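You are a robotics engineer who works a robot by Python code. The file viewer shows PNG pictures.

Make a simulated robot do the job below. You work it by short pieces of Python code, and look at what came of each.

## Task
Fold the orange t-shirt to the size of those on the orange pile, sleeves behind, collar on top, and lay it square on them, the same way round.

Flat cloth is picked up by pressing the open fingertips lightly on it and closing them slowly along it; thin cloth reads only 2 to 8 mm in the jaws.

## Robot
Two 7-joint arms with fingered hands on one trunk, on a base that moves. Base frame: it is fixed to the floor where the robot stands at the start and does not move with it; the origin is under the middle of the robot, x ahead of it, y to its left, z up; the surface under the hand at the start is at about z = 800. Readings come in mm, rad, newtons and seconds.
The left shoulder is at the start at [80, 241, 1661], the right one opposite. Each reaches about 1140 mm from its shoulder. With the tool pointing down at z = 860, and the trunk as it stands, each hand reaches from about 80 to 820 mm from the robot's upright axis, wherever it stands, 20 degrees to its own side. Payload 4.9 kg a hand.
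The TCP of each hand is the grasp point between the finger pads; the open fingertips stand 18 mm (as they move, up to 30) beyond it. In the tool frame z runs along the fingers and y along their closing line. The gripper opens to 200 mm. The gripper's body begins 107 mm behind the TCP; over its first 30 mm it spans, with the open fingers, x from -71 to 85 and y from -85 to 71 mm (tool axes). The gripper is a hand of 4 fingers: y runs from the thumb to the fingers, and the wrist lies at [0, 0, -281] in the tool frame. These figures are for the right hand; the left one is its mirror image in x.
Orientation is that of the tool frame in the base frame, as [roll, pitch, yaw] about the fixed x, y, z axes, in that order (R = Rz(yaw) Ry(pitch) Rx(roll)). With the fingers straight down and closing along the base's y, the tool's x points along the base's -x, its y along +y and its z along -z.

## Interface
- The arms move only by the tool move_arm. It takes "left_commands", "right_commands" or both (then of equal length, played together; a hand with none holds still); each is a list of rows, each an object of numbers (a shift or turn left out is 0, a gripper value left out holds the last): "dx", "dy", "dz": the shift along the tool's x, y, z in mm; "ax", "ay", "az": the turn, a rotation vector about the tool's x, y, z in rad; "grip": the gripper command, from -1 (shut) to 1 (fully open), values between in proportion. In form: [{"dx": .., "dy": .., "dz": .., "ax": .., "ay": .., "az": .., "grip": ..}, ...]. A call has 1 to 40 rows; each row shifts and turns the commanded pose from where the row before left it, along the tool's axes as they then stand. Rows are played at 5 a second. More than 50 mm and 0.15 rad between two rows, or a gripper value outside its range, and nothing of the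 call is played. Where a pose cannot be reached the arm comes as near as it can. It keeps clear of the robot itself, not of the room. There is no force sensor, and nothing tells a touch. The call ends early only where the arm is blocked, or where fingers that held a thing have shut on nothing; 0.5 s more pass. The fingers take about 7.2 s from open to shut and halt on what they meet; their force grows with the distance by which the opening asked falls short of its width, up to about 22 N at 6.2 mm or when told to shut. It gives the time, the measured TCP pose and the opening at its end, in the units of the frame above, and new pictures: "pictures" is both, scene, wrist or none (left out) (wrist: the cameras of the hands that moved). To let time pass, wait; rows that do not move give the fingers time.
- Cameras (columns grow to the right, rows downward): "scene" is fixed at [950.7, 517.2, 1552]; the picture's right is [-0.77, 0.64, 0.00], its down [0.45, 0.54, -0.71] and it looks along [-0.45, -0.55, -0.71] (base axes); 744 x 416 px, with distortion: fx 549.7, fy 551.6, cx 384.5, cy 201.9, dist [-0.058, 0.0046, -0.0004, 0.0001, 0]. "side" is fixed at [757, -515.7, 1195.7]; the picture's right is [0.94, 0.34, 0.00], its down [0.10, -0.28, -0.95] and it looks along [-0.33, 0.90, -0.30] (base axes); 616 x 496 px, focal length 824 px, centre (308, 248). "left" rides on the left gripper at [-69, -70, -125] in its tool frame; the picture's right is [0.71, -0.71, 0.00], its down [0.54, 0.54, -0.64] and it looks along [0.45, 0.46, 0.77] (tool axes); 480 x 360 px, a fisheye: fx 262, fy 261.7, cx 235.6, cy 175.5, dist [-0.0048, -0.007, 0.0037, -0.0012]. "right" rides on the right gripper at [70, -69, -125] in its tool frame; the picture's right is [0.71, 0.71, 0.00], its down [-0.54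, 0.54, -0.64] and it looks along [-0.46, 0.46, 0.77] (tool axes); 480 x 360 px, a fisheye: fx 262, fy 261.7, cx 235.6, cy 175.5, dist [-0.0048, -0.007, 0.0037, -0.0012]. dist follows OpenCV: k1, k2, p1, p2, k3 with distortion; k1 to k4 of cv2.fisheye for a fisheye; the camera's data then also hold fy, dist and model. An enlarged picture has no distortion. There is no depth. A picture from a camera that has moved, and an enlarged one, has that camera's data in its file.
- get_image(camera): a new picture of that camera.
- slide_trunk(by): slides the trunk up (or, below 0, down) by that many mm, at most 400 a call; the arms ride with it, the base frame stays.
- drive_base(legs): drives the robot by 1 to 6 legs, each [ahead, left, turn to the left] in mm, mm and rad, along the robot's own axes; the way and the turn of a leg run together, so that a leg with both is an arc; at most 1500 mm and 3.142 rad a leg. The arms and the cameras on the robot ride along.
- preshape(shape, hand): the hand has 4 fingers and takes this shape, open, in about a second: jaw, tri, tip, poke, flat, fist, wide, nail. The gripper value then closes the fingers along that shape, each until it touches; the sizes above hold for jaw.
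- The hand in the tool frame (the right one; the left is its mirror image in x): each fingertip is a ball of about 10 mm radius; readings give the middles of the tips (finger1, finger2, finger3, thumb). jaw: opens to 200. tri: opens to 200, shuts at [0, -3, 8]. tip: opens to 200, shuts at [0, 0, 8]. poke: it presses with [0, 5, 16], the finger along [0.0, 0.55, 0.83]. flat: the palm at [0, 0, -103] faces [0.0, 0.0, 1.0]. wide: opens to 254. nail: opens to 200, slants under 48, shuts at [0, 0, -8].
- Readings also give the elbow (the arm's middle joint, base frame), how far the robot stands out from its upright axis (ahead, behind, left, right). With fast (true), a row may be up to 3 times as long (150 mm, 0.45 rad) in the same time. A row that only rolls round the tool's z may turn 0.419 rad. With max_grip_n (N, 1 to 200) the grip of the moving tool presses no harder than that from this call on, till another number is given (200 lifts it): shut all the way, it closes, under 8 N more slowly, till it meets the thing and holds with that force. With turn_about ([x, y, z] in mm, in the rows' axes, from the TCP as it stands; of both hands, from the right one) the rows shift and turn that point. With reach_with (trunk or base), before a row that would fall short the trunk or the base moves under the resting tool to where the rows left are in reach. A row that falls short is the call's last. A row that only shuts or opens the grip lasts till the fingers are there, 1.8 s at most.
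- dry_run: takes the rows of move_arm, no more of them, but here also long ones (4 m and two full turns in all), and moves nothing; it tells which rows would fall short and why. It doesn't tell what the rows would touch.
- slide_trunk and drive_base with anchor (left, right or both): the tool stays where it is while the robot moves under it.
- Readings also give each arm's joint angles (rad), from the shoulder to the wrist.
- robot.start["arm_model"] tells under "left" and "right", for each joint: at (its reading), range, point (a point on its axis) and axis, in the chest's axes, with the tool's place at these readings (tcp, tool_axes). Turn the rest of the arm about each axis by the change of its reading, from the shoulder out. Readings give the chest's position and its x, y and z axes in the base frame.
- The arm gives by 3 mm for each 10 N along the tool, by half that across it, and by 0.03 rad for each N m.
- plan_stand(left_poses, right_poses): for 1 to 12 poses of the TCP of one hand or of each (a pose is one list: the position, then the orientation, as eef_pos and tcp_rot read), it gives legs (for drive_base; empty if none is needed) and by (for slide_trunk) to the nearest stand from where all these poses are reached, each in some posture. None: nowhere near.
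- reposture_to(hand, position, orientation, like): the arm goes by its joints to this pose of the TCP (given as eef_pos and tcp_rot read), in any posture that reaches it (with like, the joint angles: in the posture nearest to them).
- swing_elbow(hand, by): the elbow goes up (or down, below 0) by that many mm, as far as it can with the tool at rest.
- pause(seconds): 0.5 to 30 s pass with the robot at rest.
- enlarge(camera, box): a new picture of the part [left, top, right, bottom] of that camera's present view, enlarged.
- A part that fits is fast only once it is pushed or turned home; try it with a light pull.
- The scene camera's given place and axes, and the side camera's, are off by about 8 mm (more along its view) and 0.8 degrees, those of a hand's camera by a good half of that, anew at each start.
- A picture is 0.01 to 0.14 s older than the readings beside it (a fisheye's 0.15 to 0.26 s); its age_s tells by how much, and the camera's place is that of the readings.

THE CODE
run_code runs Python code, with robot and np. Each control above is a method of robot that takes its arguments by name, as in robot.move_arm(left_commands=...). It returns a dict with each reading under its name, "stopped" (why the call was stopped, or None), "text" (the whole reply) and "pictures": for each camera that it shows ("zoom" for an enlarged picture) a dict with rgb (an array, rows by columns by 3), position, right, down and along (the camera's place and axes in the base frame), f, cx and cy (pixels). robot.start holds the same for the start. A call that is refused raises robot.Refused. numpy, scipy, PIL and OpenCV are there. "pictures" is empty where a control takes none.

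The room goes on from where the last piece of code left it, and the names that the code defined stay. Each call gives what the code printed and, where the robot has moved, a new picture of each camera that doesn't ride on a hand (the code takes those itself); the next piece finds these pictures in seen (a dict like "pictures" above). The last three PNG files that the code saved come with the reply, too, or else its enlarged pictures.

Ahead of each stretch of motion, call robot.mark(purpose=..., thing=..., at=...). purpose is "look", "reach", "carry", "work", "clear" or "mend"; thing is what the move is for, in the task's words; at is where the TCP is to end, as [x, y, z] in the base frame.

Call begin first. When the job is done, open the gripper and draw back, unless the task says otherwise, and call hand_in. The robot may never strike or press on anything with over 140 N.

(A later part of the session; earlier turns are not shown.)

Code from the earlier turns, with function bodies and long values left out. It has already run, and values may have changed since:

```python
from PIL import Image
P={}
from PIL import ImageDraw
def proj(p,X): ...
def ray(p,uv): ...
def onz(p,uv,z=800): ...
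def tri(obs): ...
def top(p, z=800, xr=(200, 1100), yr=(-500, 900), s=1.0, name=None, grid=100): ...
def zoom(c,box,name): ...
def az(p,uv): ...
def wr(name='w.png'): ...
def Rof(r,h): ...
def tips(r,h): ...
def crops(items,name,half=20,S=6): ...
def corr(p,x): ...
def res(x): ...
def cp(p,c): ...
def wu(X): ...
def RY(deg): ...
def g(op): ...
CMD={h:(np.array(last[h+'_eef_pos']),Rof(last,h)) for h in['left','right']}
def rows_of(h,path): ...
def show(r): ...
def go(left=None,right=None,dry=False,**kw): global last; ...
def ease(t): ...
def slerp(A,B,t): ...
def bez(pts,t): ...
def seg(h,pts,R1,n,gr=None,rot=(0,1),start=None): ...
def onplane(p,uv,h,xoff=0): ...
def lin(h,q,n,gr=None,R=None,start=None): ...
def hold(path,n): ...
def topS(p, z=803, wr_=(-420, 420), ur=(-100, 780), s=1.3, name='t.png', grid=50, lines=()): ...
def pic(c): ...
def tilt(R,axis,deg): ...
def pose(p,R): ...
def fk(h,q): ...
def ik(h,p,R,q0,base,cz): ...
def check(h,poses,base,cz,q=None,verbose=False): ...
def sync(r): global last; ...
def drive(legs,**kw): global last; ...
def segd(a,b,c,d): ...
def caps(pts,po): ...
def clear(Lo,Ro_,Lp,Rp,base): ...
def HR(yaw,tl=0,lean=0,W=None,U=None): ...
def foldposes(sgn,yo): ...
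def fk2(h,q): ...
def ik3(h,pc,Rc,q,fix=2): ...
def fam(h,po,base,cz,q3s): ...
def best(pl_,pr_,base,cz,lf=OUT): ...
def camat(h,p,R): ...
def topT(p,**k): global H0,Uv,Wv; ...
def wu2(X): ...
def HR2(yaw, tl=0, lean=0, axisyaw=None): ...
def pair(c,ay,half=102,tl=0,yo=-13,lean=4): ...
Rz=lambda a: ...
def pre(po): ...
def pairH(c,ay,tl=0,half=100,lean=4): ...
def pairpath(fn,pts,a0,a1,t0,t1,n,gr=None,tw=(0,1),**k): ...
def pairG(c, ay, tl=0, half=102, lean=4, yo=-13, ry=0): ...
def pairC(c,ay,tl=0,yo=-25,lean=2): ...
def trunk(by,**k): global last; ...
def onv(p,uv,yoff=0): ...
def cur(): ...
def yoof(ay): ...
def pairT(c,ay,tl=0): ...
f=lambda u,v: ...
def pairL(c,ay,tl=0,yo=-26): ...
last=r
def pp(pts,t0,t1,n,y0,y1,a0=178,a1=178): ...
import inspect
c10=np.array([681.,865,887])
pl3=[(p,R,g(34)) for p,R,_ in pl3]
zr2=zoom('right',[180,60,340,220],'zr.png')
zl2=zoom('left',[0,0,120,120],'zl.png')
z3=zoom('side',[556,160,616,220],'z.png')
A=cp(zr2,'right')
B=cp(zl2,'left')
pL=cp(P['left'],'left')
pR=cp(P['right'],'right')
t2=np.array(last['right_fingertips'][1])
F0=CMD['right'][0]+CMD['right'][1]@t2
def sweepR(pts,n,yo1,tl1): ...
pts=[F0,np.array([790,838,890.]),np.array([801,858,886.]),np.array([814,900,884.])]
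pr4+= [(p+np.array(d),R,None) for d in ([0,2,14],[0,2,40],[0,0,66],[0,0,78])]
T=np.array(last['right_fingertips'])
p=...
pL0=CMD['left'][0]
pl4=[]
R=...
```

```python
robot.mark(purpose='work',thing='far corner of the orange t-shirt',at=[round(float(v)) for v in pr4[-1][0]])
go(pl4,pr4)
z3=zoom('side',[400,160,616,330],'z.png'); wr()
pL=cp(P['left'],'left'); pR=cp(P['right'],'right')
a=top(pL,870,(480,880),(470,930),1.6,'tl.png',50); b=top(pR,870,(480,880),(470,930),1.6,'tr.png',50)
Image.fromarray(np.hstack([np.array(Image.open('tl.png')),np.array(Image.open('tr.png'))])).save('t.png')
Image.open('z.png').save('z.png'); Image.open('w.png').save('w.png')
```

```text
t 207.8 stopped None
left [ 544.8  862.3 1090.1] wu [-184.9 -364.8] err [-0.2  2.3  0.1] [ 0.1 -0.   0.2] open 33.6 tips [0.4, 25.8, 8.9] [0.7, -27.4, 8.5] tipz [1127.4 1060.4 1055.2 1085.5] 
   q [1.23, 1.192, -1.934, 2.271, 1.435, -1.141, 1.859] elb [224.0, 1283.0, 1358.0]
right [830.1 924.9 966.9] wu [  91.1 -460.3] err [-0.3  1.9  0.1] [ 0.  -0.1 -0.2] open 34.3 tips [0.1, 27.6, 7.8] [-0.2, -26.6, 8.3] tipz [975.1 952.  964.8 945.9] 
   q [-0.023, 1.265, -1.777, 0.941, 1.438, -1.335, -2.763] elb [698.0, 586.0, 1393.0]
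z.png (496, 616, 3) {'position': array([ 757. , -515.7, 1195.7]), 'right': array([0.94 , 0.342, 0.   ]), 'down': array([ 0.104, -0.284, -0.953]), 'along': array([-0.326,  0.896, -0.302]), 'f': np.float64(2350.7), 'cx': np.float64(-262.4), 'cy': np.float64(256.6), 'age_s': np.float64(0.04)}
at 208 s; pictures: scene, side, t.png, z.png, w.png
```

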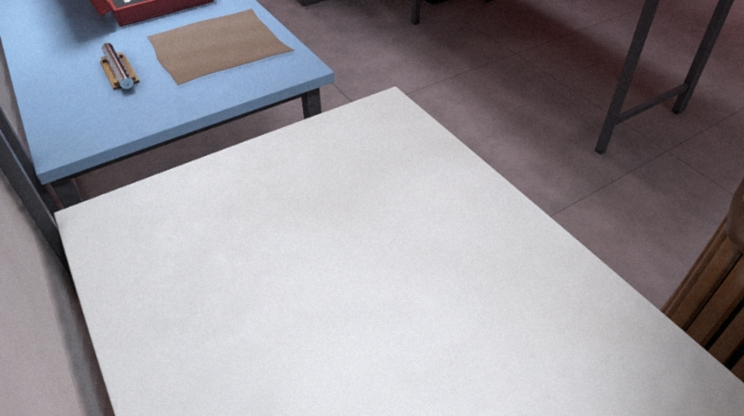

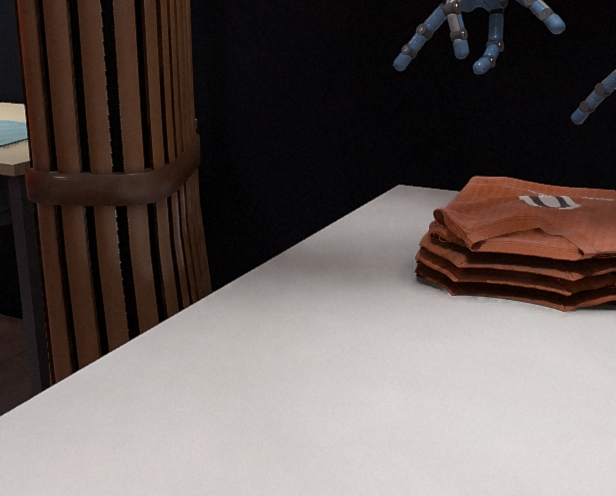

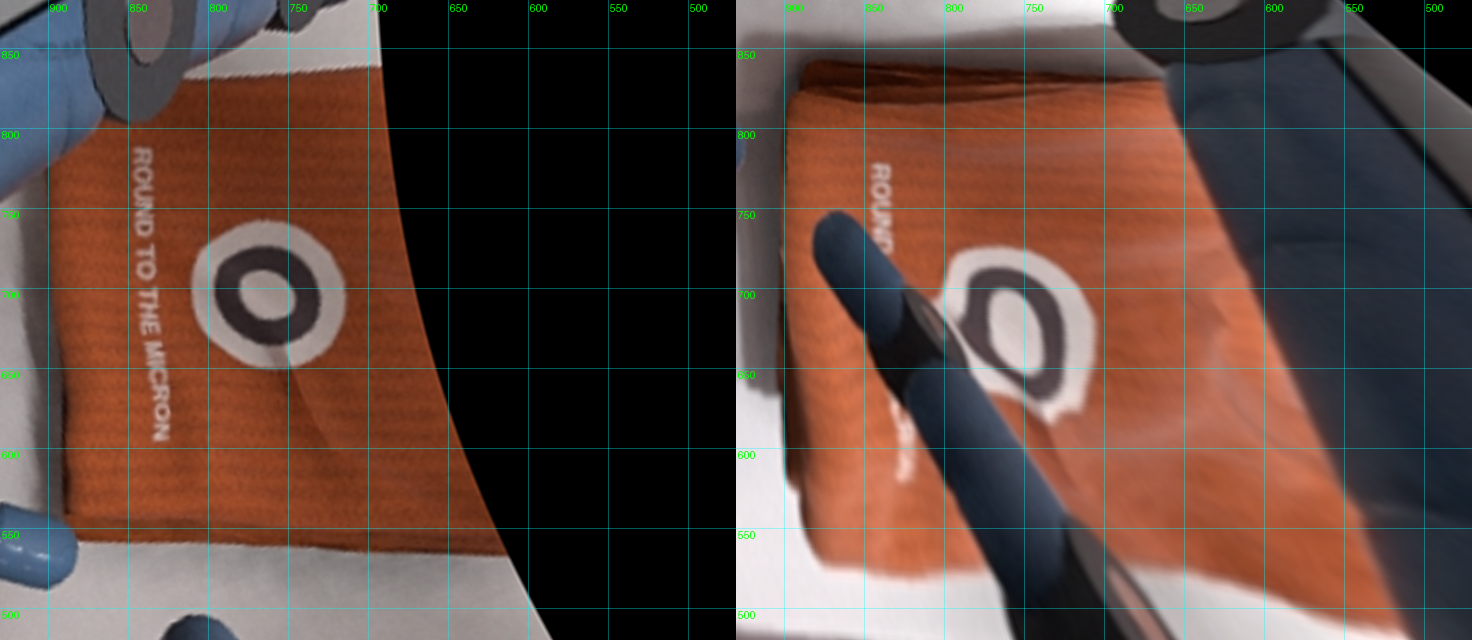

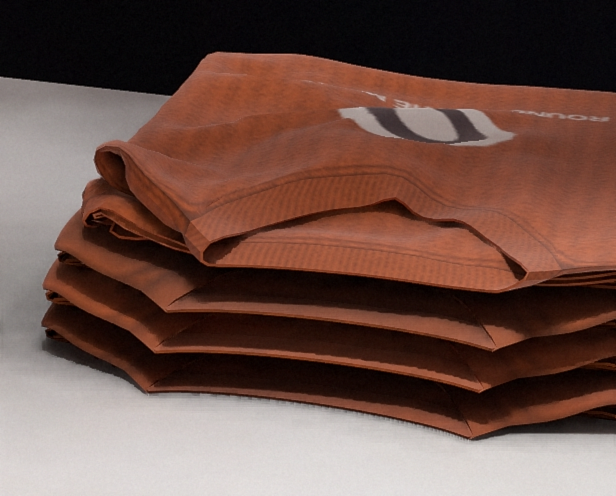

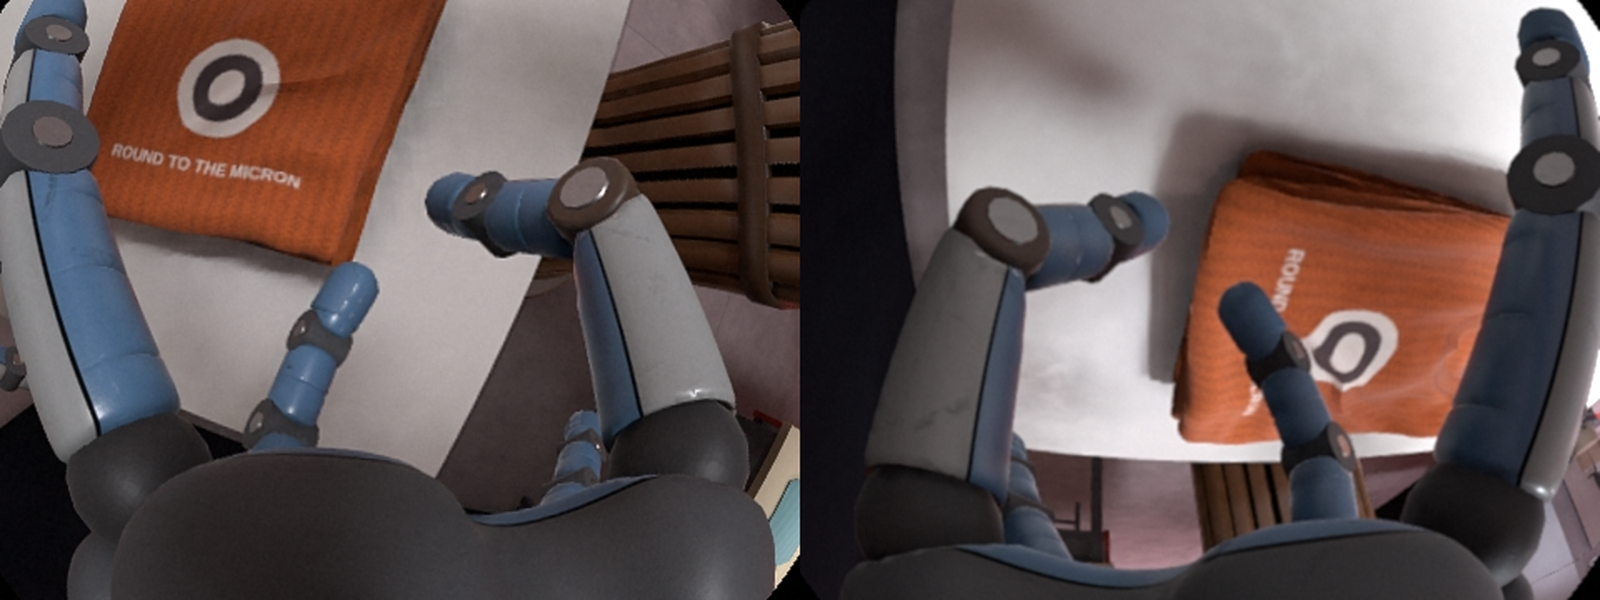

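```python
zs=zoom('side',[400,170,616,320],'z.png'); S=cp(zs,'side')
zl2=zoom('left',[40,0,280,170],'zl.png'); zr2=zoom('right',[200,70,480,290],'zr.png')
print(pL['position'],pR['position'])
S0=cp(z3,'side')
for nm,uv in dict(nsh=(95,155),ntip=(207,263),ftip=(522,285),ftip0=(498,291),neck=(395,200),nfold=(210,55),lowcorner=(84,200)).items():
    print(nm,[np.round(onz(S0,uv,z)[:2]).tolist() for z in (850,860,870,880,890,900)])
```

```text
z.png (496, 616, 3) {'position': array([ 757. , -515.7, 1195.7]), 'right': array([0.94 , 0.342, 0.   ]), 'down': array([ 0.104, -0.284, -0.953]), 'along': array([-0.326,  0.896, -0.302]), 'f': np.float64(2350.7), 'cx': np.float64(-262.4), 'cy': np.float64(256.6), 'age_s': np.float64(0.04)}
zl.png (480, 480, 3) {'position': array([ 573.4,  850.2, 1245.6]), 'right': array([-0.944, -0.294,  0.152]), 'down': array([-0.27 ,  0.95 ,  0.158]), 'along': array([-0.191,  0.108, -0.976]), 'f': np.float64(343.5), 'cx': np.float64(409.7), 'cy': np.float64(427.5), 'age_s': np.float64(0.21)}
zr.png (480, 480, 3) {'position': array([ 930.4,  952.2, 1086.8]), 'right': array([ 0.152, -0.984,  0.098]), 'down': array([-0.735, -0.047,  0.676]), 'along': array([-0.661, -0.175, -0.73 ]), 'f': np.float64(283.5), 'cx': np.float64(41.3), 'cy': np.float64(229.9), 'age_s': np.float64(0.165)}
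[ 574.13495799  856.84257445 1247.84066005] [ 929.25349753  953.28671137 1085.24629497]
nsh [[517.0, 758.0], [524.0, 722.0], [531.0, 686.0], [538.0, 649.0], [545.0, 613.0], [552.0, 577.0]]
ntip [[607.0, 583.0], [612.0, 552.0], [616.0, 521.0], [621.0, 489.0], [625.0, 458.0], [629.0, 427.0]]
ftip [[751.0, 603.0], [752.0, 571.0], [752.0, 539.0], [752.0, 507.0], [752.0, 475.0], [752.0, 443.0]]
ftip0 [[741.0, 589.0], [742.0, 558.0], [742.0, 526.0], [743.0, 495.0], [743.0, 463.0], [744.0, 432.0]]
neck [[683.0, 727.0], [685.0, 692.0], [687.0, 656.0], [689.0, 621.0], [691.0, 585.0], [694.0, 550.0]]
nfold [[537.0, 1035.0], [543.0, 990.0], [550.0, 946.0], [556.0, 902.0], [562.0, 857.0], [569.0, 813.0]]
lowcorner [[530.0, 668.0], [536.0, 634.0], [543.0, 600.0], [549.0, 567.0], [556.0, 533.0], [563.0, 499.0]]
at 208 s; pictures: z.png, zl.png, zr.png
```

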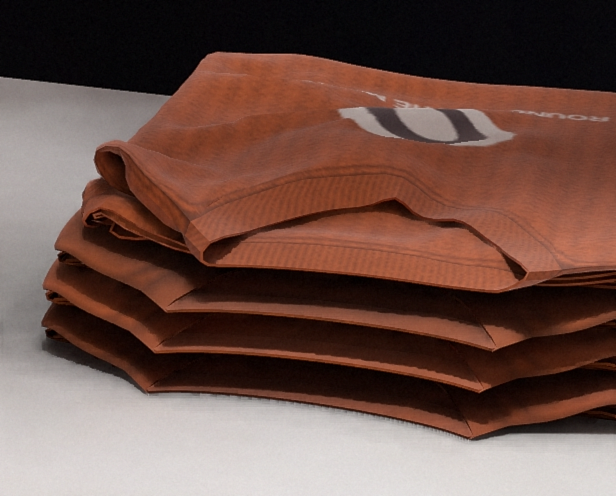

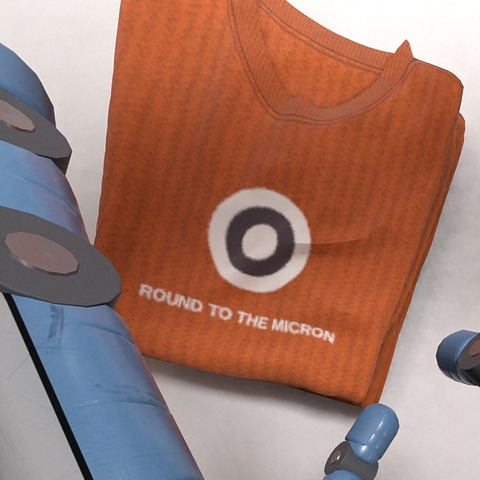

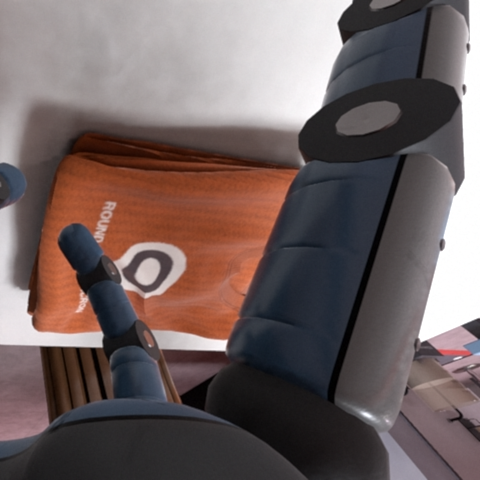

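```python
zl3=zoom('left',[20,0,300,90],'zl.png'); B=cp(zl3,'left'); B2=cp(zl2,'left')
def ov(p,z,name):
    top(p,z,(480,880),(470,930),2,name,50)
    I=Image.open(name); D=ImageDraw.Draw(I)
    pile=[(531,567),(593,532),(743,528),(811,567),(816,884),(546,889),(531,567)]
    D.line([((930-y)*2,(880-x)*2) for x,y in pile],fill=(0,0,255),width=1); I.save(name)
ov(B,880,'t1.png'); ov(B2,880,'t2.png')
```

```text
zl.png (480, 480, 3) {'position': array([ 573.4,  850.2, 1245.6]), 'right': array([-0.944, -0.294,  0.152]), 'down': array([-0.27 ,  0.95 ,  0.158]), 'along': array([-0.191,  0.108, -0.976]), 'f': np.float64(277.6), 'cx': np.float64(396.5), 'cy': np.float64(449.6), 'age_s': np.float64(0.21)}
at 208 s; pictures: zl.png, t1.png, t2.png
```

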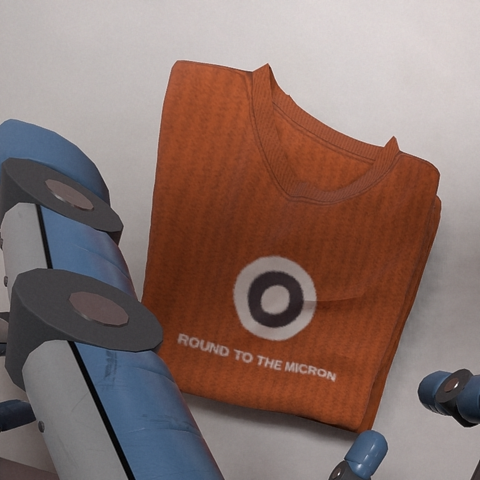

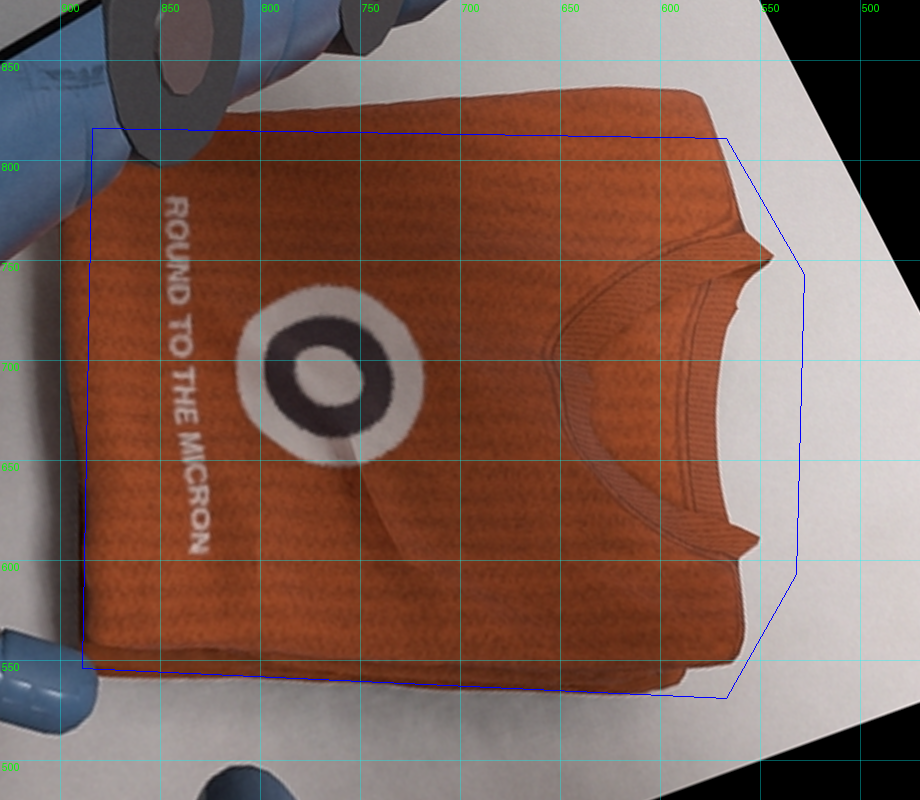

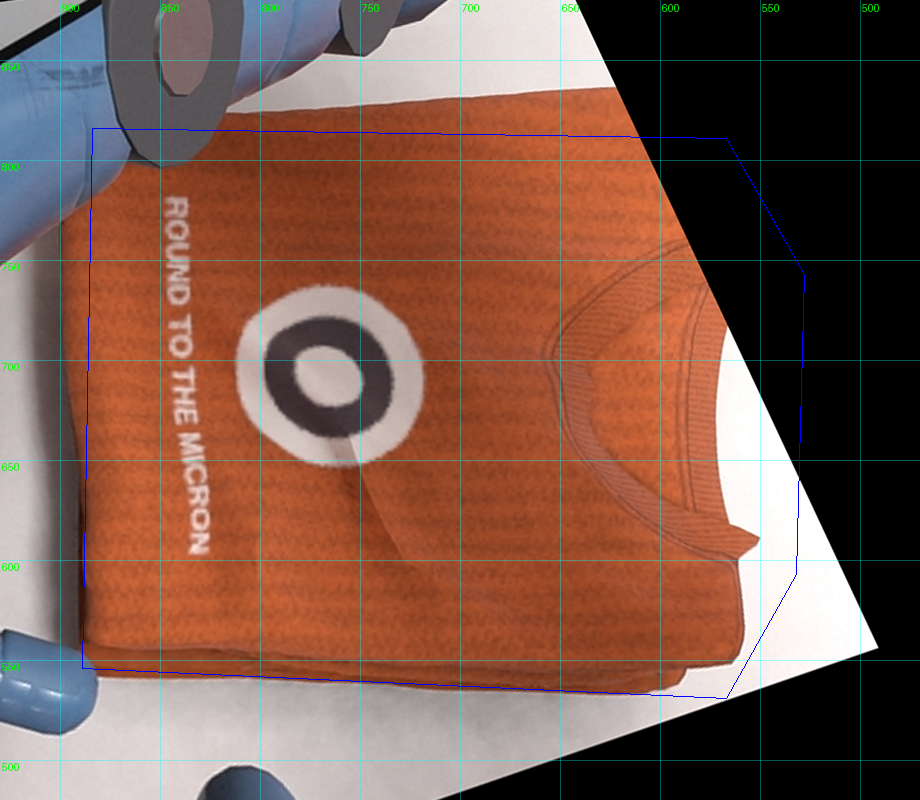

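```python
import scipy.spatial.transform as sst
def Rdown(yo,tl=0): 
    return pairG([0,0,0],180,tl,half=0,lean=0,yo=yo)[1][1]
Rn=Rdown(-90); print(Rn.round(2))
# lean the hand so that the idle finger on the +y side stands higher
Rn=sst.Rotation.from_euler('x',7,degrees=True).as_matrix()@Rn
tipc=np.array([686.,613,880])   # middle between the two tip centres
pn=tipc-Rn@np.array([0,0,8.])
print(pn,[np.round(pn+Rn@np.array(v)) for v in ([146,0,-13],[0,97.5,8],[-146,0,-13],[0,-97.5,8])])
p0,R0=CMD['right']
n=30
sl=sst.Slerp([0,1],sst.Rotation.from_matrix([R0,Rn]))
ctrl=[p0,np.array([835,780,1010.]),np.array([700,613,1010.]),pn+[0,0,70],pn]
pr5=[(bez(ctrl,ease(i/n)),sl(min(1,ease(min(1,i/24)))).as_matrix(),g(175)) for i in range(1,n+1)]
pL0,RL0=CMD['left']
pl5=[(pL0+(np.array([480,860,1120.])-pL0)*ease(min(1,i/14)),RL0,None) for i in range(1,n+1)]
go(pl5,pr5,dry=True)
for k in (0,5,10,15,20,29): print(pr5[k][0].round(),best(pl5[k][:2],pr5[k][:2],(162,619,.297),1535))
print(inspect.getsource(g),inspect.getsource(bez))
```

```text
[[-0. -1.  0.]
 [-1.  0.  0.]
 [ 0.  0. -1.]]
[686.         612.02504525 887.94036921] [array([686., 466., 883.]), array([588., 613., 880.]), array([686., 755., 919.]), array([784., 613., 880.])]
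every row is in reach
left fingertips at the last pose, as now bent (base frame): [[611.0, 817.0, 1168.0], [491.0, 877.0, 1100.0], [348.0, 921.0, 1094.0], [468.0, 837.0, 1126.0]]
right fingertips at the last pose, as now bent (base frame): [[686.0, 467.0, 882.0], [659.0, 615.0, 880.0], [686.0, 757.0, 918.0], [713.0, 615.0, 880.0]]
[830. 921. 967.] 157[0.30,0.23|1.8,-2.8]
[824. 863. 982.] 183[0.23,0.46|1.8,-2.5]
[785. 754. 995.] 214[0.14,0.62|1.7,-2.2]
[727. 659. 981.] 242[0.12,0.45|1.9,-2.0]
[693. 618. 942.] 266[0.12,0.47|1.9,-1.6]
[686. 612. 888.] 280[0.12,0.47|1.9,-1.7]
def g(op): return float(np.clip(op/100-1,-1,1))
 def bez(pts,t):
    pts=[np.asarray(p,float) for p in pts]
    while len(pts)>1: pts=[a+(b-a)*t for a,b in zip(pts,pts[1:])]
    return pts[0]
at 208 s; pictures: scene, side
```

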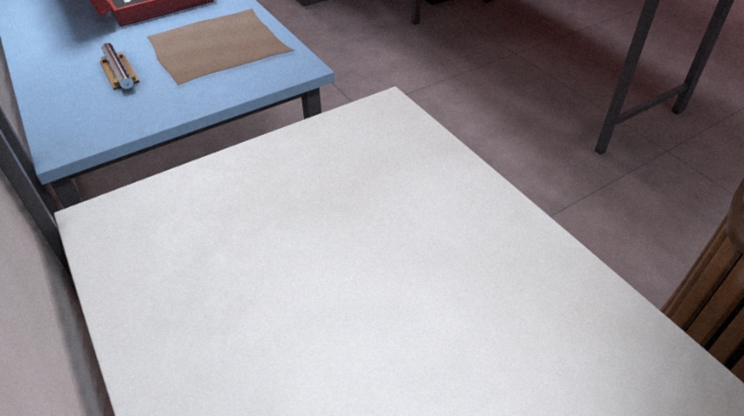

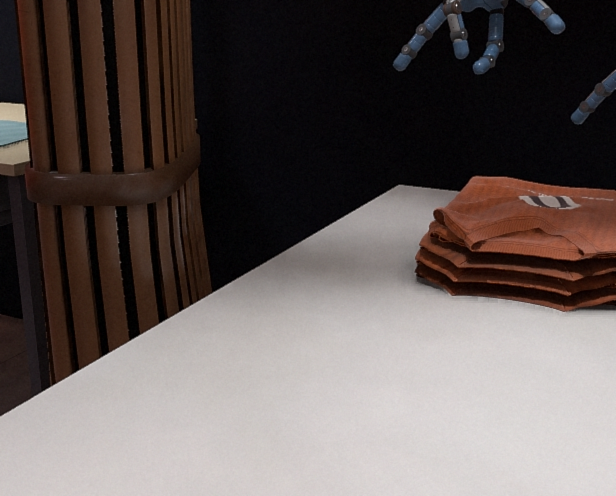

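```python
robot.mark(purpose='mend',thing='orange t-shirt',at=[686,612,886])
ctrl=[p0,np.array([835,780,1000.]),np.array([700,613,1000.]),pn+[0,0,80],pn+[0,0,32]]
n=27
pr5=[(bez(ctrl,ease(i/n)),sl(min(1,ease(min(1,i/23)))).as_matrix(),g(175)) for i in range(1,n+1)]
pl5=[(pL0+(np.array([500,860,1110.])-pL0)*ease(min(1,i/12)),RL0,None) for i in range(1,n+1)]
go(pl5,pr5)
z3=zoom('side',[400,160,616,330],'z.png'); wr()
pL=cp(P['left'],'left'); pR=cp(P['right'],'right'); print(pR['position'])
ov(pR,875,'t1.png'); Image.open('z.png').save('z.png'); Image.open('w.png').save('w.png'); print(tips(last,'right'))
```

```text
t 213.4 stopped None
left [ 500.1  861.6 1110.4] wu [-229.2 -358.9] err [0.1 1.6 0.4] [0.1 0.1 0.2] open 33.6 tips [0.4, 25.8, 8.9] [0.7, -27.4, 8.5] tipz [1147.4 1080.7 1075.7 1105.8] 
   q [1.321, 1.229, -1.965, 2.389, 1.428, -1.143, 1.888] elb [186.0, 1292.0, 1372.0]
right [686.1 613.  919.4] wu [ -15.5 -133.7] err [ 0.1  1.  -0.5] [ 0.1 -0.1  0.1] open 173.9 tips [0.2, 96.9, 8.4] [0.3, -98.1, 8.3] tipz [904.7 900.9 940.1 901.3] 
   q [0.995, 1.14, -2.135, 2.019, 0.916, -1.187, -1.606] elb [636.0, 185.0, 1330.0]
z.png (496, 616, 3) {'position': array([ 757. , -515.7, 1195.7]), 'right': array([0.94 , 0.342, 0.   ]), 'down': array([ 0.104, -0.284, -0.953]), 'along': array([-0.326,  0.896, -0.302]), 'f': np.float64(2350.7), 'cx': np.float64(-262.4), 'cy': np.float64(256.6), 'age_s': np.float64(0.069)}
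[ 754.65652141  530.29042034 1034.54427839]
[[686.44192644 466.35242496 914.72647659]
 [589.21211346 613.68551366 910.88662746]
 [686.22274178 755.99853169 950.12287208]
 [784.21166174 613.88578456 911.28167401]]
at 213 s; pictures: scene, side, t1.png, z.png, w.png
```

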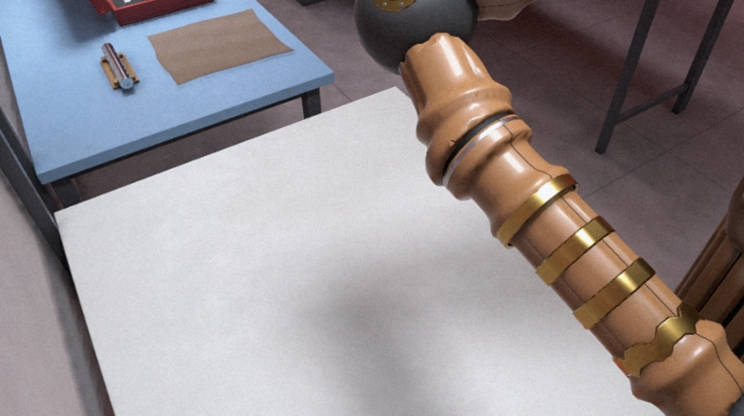

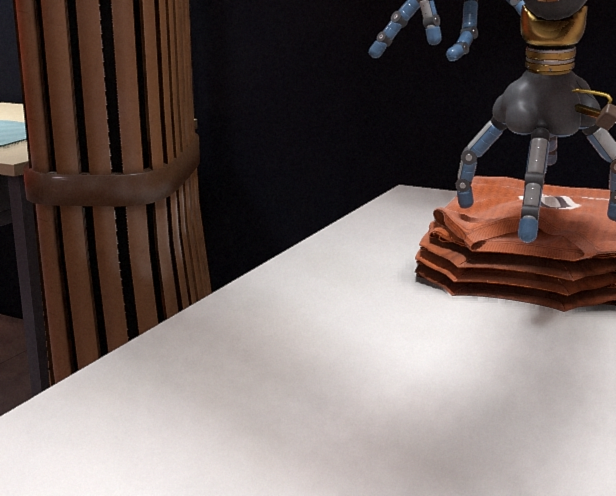

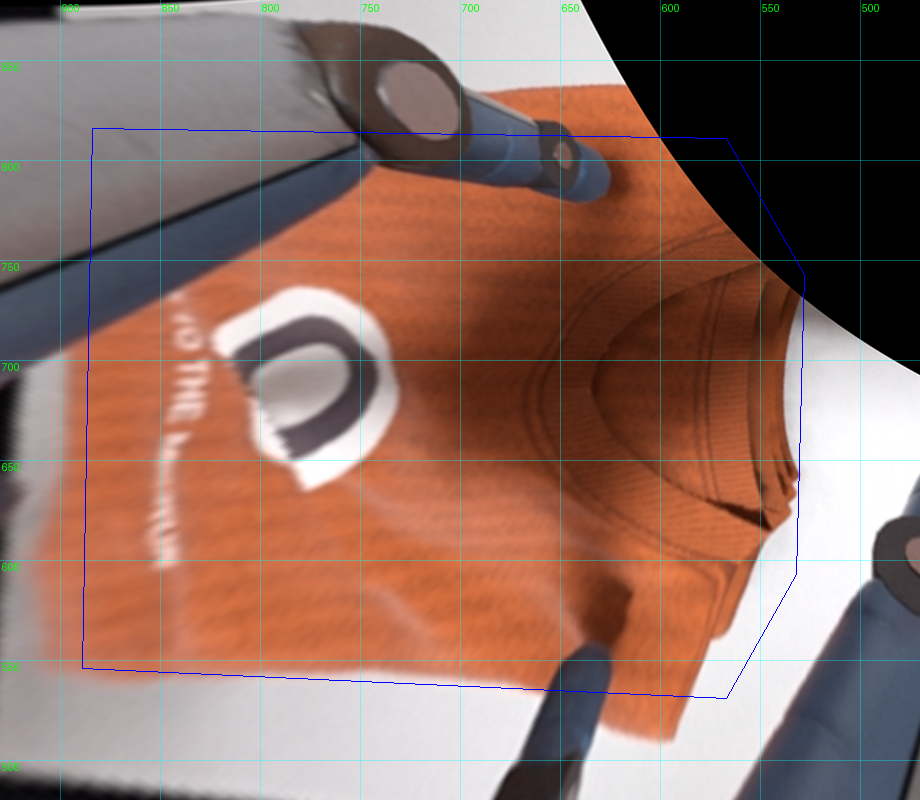

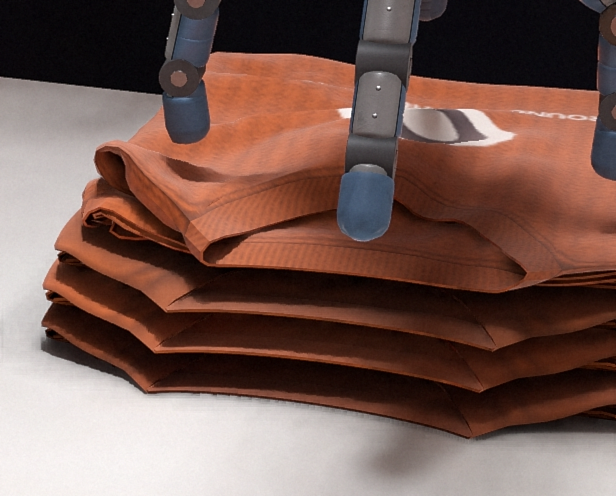

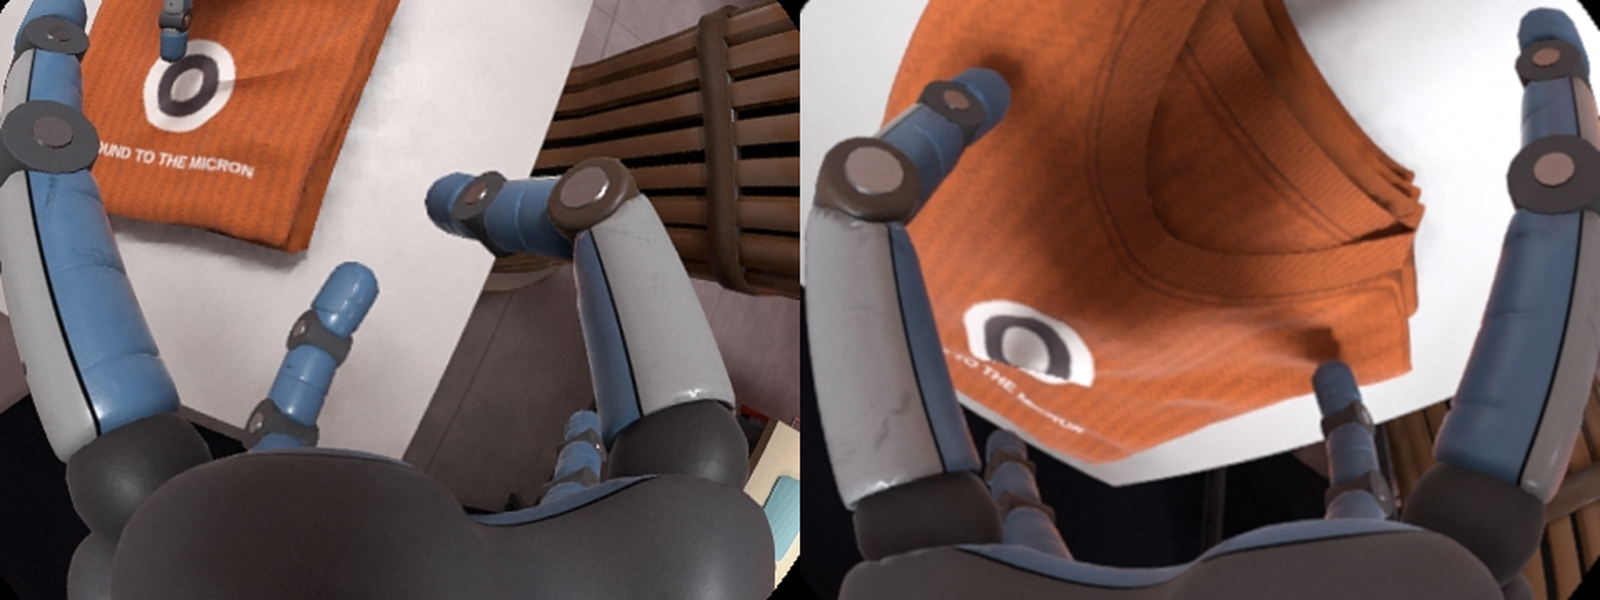

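```python
pa=CMD['right'][0]; pb=np.array([686.,611,886.5])
pr6=[(pa+(pb-pa)*ease(i/5),Rn,None) for i in range(1,6)]
go(None,pr6)
z3=zoom('side',[400,160,616,330],'z.png'); wr(); print(tips(last,'right'))
```

```text
t 215.5 stopped None
left [ 500.   861.7 1110.5] wu [-229.4 -359. ] err [0.  1.7 0.5] [0.1 0.1 0.2] open 33.6 tips [0.4, 25.8, 8.9] [0.7, -27.4, 8.5] tipz [1147.5 1080.8 1075.8 1105.9] 
   q [1.321, 1.229, -1.965, 2.389, 1.428, -1.143, 1.887] elb [186.0, 1292.0, 1372.0]
right [685.8 612.1 886.2] wu [ -15.7 -132.8] err [-0.2  1.1 -0.3] [0.1 0.  0.1] open 173.9 tips [0.2, 96.9, 8.4] [0.3, -97.0, 8.3] tipz [871.5 867.9 906.9 867.9] 
   q [0.99, 1.105, -2.169, 1.955, 0.887, -1.143, -1.625] elb [631.0, 192.0, 1315.0]
z.png (496, 616, 3) {'position': array([ 757. , -515.7, 1195.7]), 'right': array([0.94 , 0.342, 0.   ]), 'down': array([ 0.104, -0.284, -0.953]), 'along': array([-0.326,  0.896, -0.302]), 'f': np.float64(2350.7), 'cx': np.float64(-262.4), 'cy': np.float64(256.6), 'age_s': np.float64(0.068)}
[[686.16892646 465.45249622 881.526294  ]
 [588.89524169 612.76151489 877.87892949]
 [685.94834203 755.09867475 916.92209328]
 [782.79513642 613.00799124 877.8874154 ]]
at 216 s; pictures: scene, side, z.png, w.png
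```

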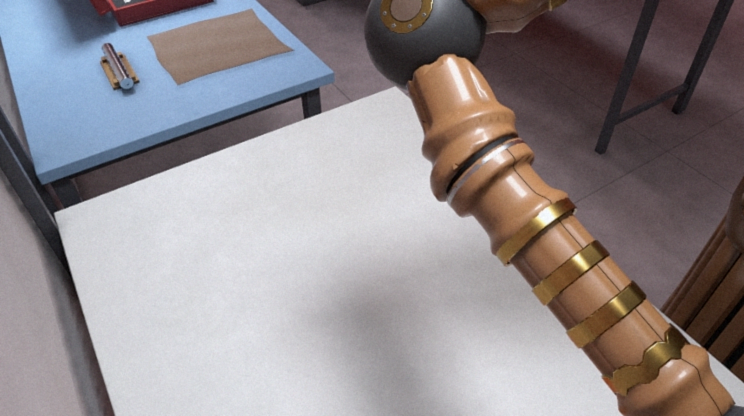

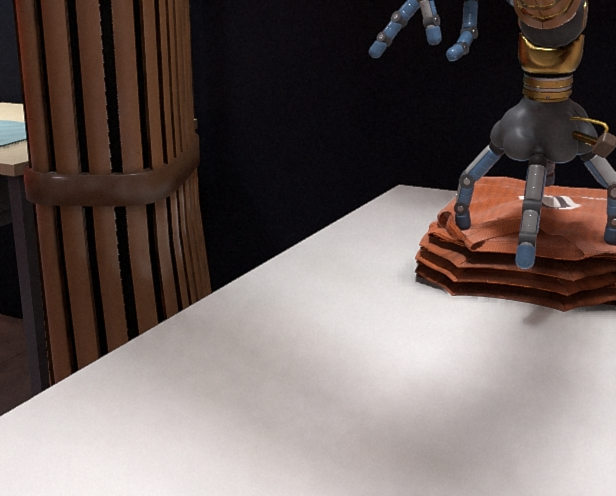

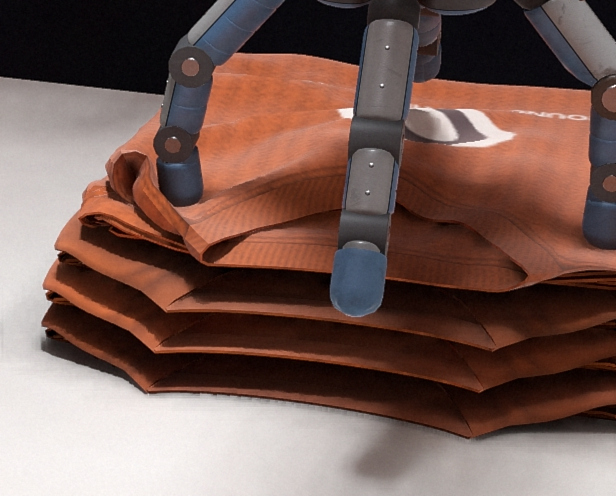

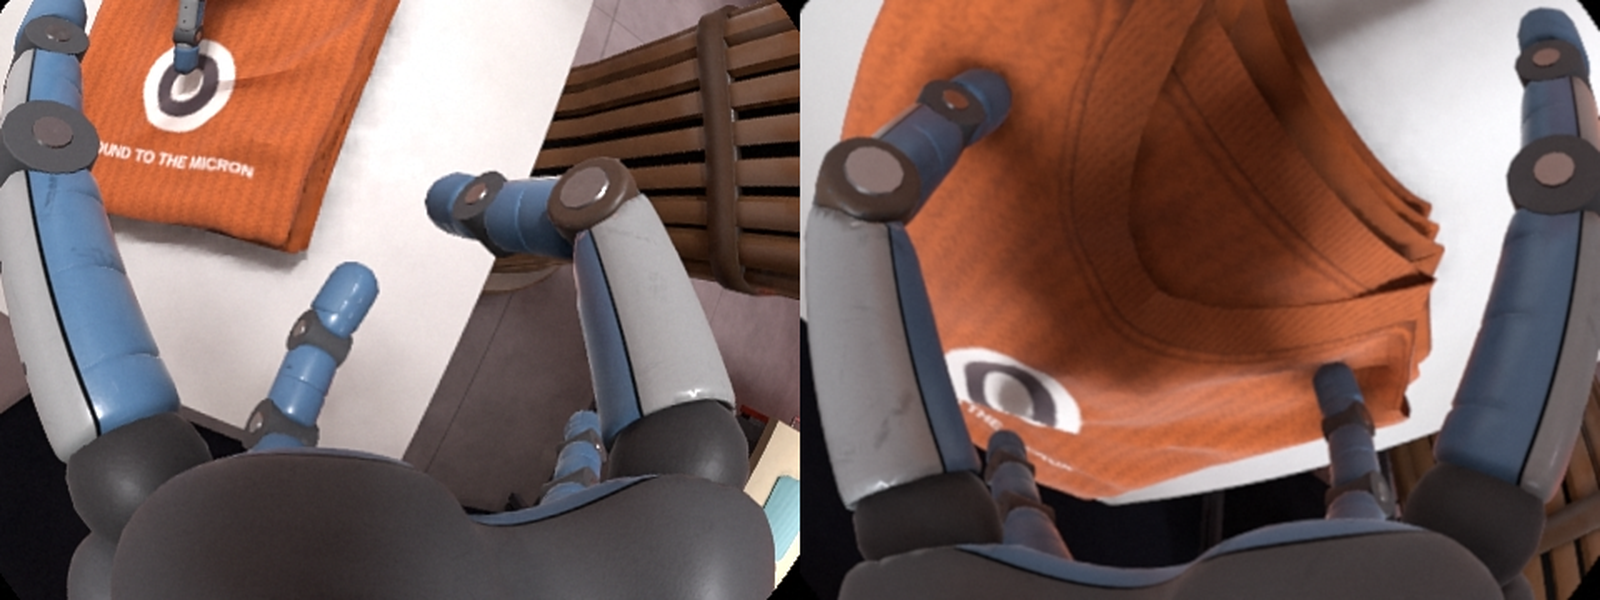

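```python
piv=np.array([555.,888,0]); pc=pb.copy()
def rotp(th,dz):
    Rz=sst.Rotation.from_euler('z',th,degrees=True).as_matrix()
    return (piv+Rz@(pc-piv)+[0,0,dz],Rz@Rn,None)
pr7=[rotp(0,-3)]+[rotp(-3.8*ease(i/7),-3) for i in range(1,8)]
print(pr7[-1][0])
go(None,pr7)
z3=zoom('side',[400,160,616,330],'z.png'); wr(); print(tips(last,'right'))
zl3=zoom('left',[20,0,300,90],'zl.png'); B=cp(zl3,'left'); ov(B,875,'t1.png'); Image.open('z.png').save('z.png'); Image.open('w.png').save('w.png')
```

```text
[667.35412194 602.92711233 883.5       ]
t 221.9 stopped None
left [ 500.1  861.7 1110.4] wu [-229.3 -359. ] err [0.1 1.7 0.4] [0.1 0.1 0.2] open 33.6 tips [0.4, 25.8, 8.9] [0.7, -27.4, 8.5] tipz [1147.4 1080.7 1075.7 1105.8] 
   q [1.321, 1.229, -1.965, 2.389, 1.428, -1.143, 1.887] elb [186.0, 1292.0, 1372.0]
right [667.8 604.8 884.3] wu [ -32.7 -123.4] err [0.4 1.9 0.8] [-0.1  0.2  0. ] open 173.9 tips [0.2, 96.9, 8.4] [0.3, -97.0, 8.3] tipz [870.2 866.3 904.4 865.7] 
   q [1.028, 1.086, -2.197, 1.995, 0.841, -1.164, -1.541] elb [618.0, 182.0, 1307.0]
z.png (496, 616, 3) {'position': array([ 757. , -515.7, 1195.7]), 'right': array([0.94 , 0.342, 0.   ]), 'down': array([ 0.104, -0.284, -0.953]), 'along': array([-0.326,  0.896, -0.302]), 'f': np.float64(2350.7), 'cx': np.float64(-262.4), 'cy': np.float64(256.6), 'age_s': np.float64(0.101)}
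[[658.24547767 458.44606732 880.21251992]
 [571.13341836 611.97606849 876.28214271]
 [677.71316164 747.57705189 914.44851041]
 [764.60591569 599.12081263 875.67784729]]
zl.png (480, 480, 3) {'position': array([ 528.7,  849.7, 1265.8]), 'right': array([-0.944, -0.293,  0.153]), 'down': array([-0.27 ,  0.95 ,  0.158]), 'along': array([-0.191,  0.108, -0.976]), 'f': np.float64(277.6), 'cx': np.float64(396.5), 'cy': np.float64(449.6), 'age_s': np.float64(0.21)}
at 223 s; pictures: scene, side, t1.png, z.png, w.png
```

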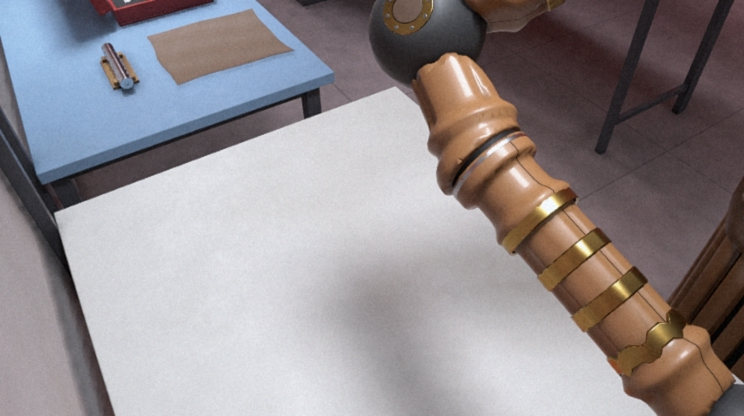

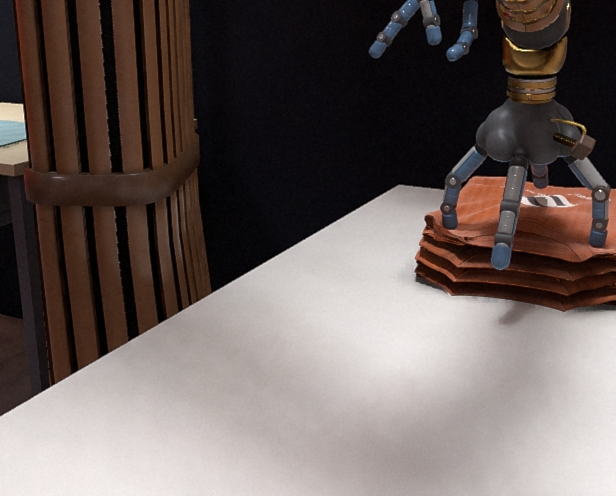

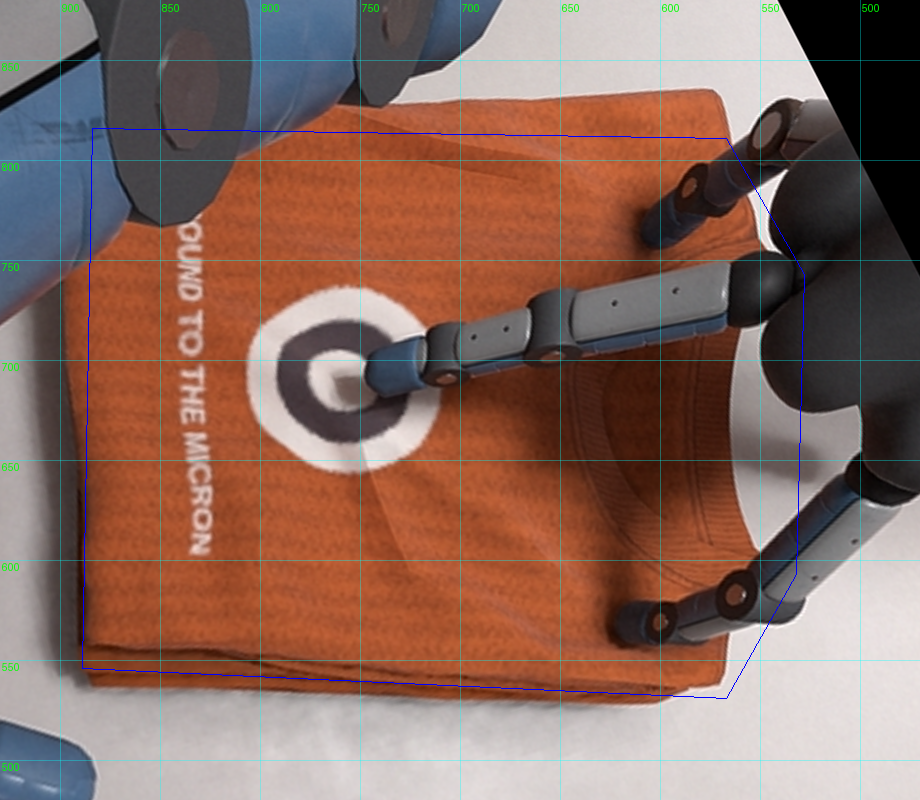

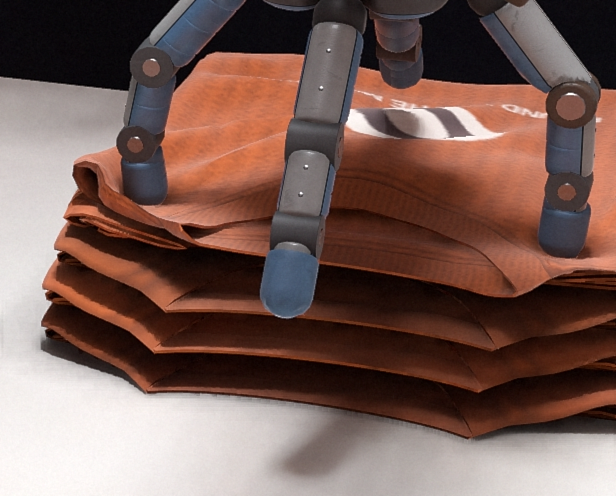

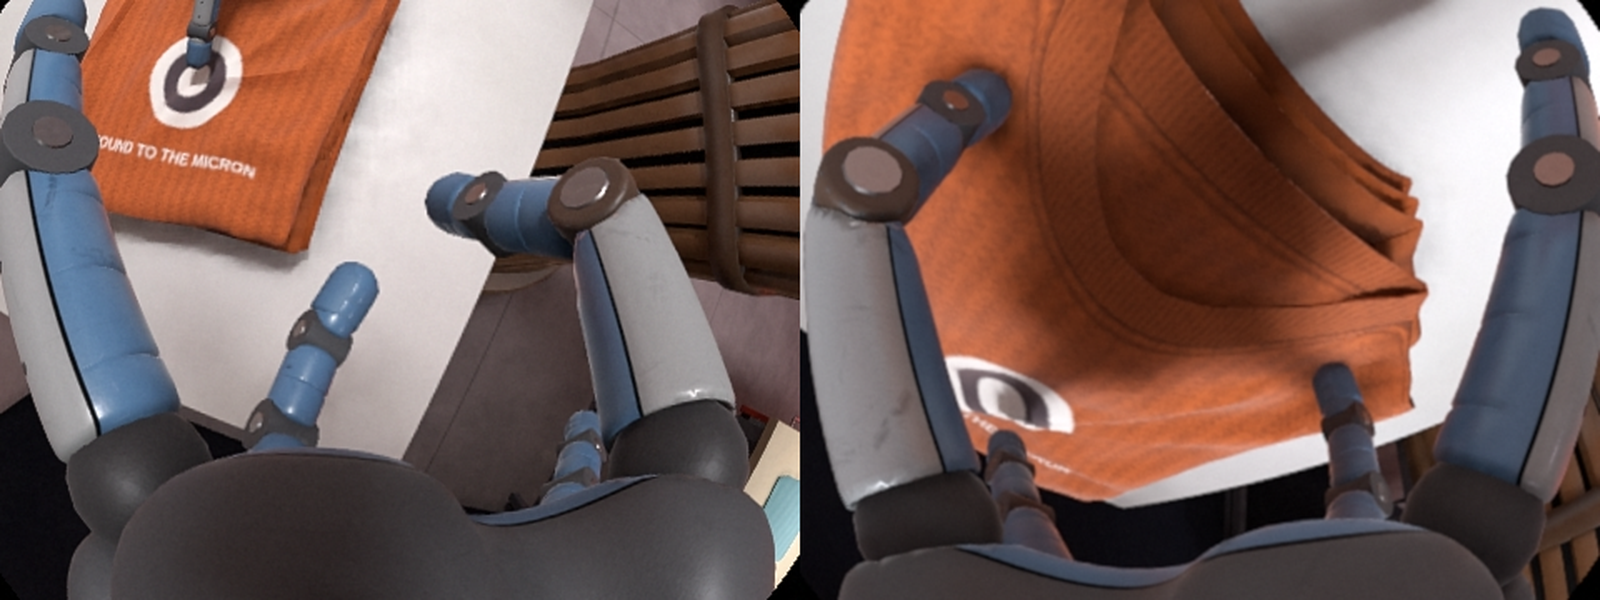

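```python
p1,R1=CMD['right']; t2=np.array(last['right_fingertips'][1]); N=p1+R1@t2
Ry=sst.Rotation.from_euler('y',1.2,degrees=True).as_matrix()
R2=Ry@R1; N2=N+[0,0,0.5]
pr8=[(N2-R2@t2,R2,None)]
for i in range(1,6):
    e=ease(i/5); R=sst.Rotation.from_euler('z',-1.6*e,degrees=True).as_matrix()@R2
    pr8.append((N2+e*np.array([-9,-3,0])-R@t2,R,None))
T=np.array(last['right_fingertips']); print((pr8[-1][0]+T@pr8[-1][1].T).round(1))
go(None,pr8)
z3=zoom('side',[400,160,616,330],'z.png'); wr(); print(tips(last,'right'))
zl3=zoom('left',[20,0,300,90],'zl.png'); B=cp(zl3,'left'); ov(B,875,'t1.png'); Image.open('z.png').save('z.png'); Image.open('w.png').save('w.png')
```

```text
[[644.5 451.2 877.8]
 [561.7 607.2 875.6]
 [672.8 739.6 912.2]
 [754.7 588.8 871.7]]
t 225.2 stopped None
left [ 499.9  861.9 1110.5] wu [-229.5 -359.2] err [-0.1  1.9  0.5] [0.1 0.1 0.2] open 33.6 tips [0.4, 25.8, 8.9] [0.7, -27.4, 8.5] tipz [1147.5 1080.8 1075.8 1105.9] 
   q [1.321, 1.229, -1.965, 2.389, 1.428, -1.143, 1.887] elb [186.0, 1292.0, 1372.0]
right [659.2 599.3 883.5] wu [ -40.6 -117. ] err [0.9 2.1 1.5] [ 0.1 -0.2 -0.1] open 176.0 tips [-1.2, 96.1, 8.8] [0.1, -97.8, 8.7] tipz [869.1 866.6 903.9 863.1] 
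   q [1.051, 1.082, -2.21, 2.011, 0.836, -1.166, -1.517] elb [612.0, 176.0, 1305.0]
z.png (496, 616, 3) {'position': array([ 757. , -515.7, 1195.7]), 'right': array([0.94 , 0.342, 0.   ]), 'down': array([ 0.104, -0.284, -0.953]), 'along': array([-0.326,  0.896, -0.302]), 'f': np.float64(2350.7), 'cx': np.float64(-262.4), 'cy': np.float64(256.6), 'age_s': np.float64(0.089)}
[[645.15677598 453.31699814 879.1158209 ]
 [563.62535181 610.78214074 876.59079836]
 [673.84858811 741.6098431  913.92724802]
 [756.47600584 590.89069495 873.14614678]]
zl.png (480, 480, 3) {'position': array([ 528.6,  849.8, 1265.8]), 'right': array([-0.944, -0.293,  0.152]), 'down': array([-0.27 ,  0.95 ,  0.158]), 'along': array([-0.191,  0.108, -0.976]), 'f': np.float64(277.6), 'cx': np.float64(396.5), 'cy': np.float64(449.6), 'age_s': np.float64(0.208)}
at 226 s; pictures: scene, side, t1.png, z.png, w.png
```

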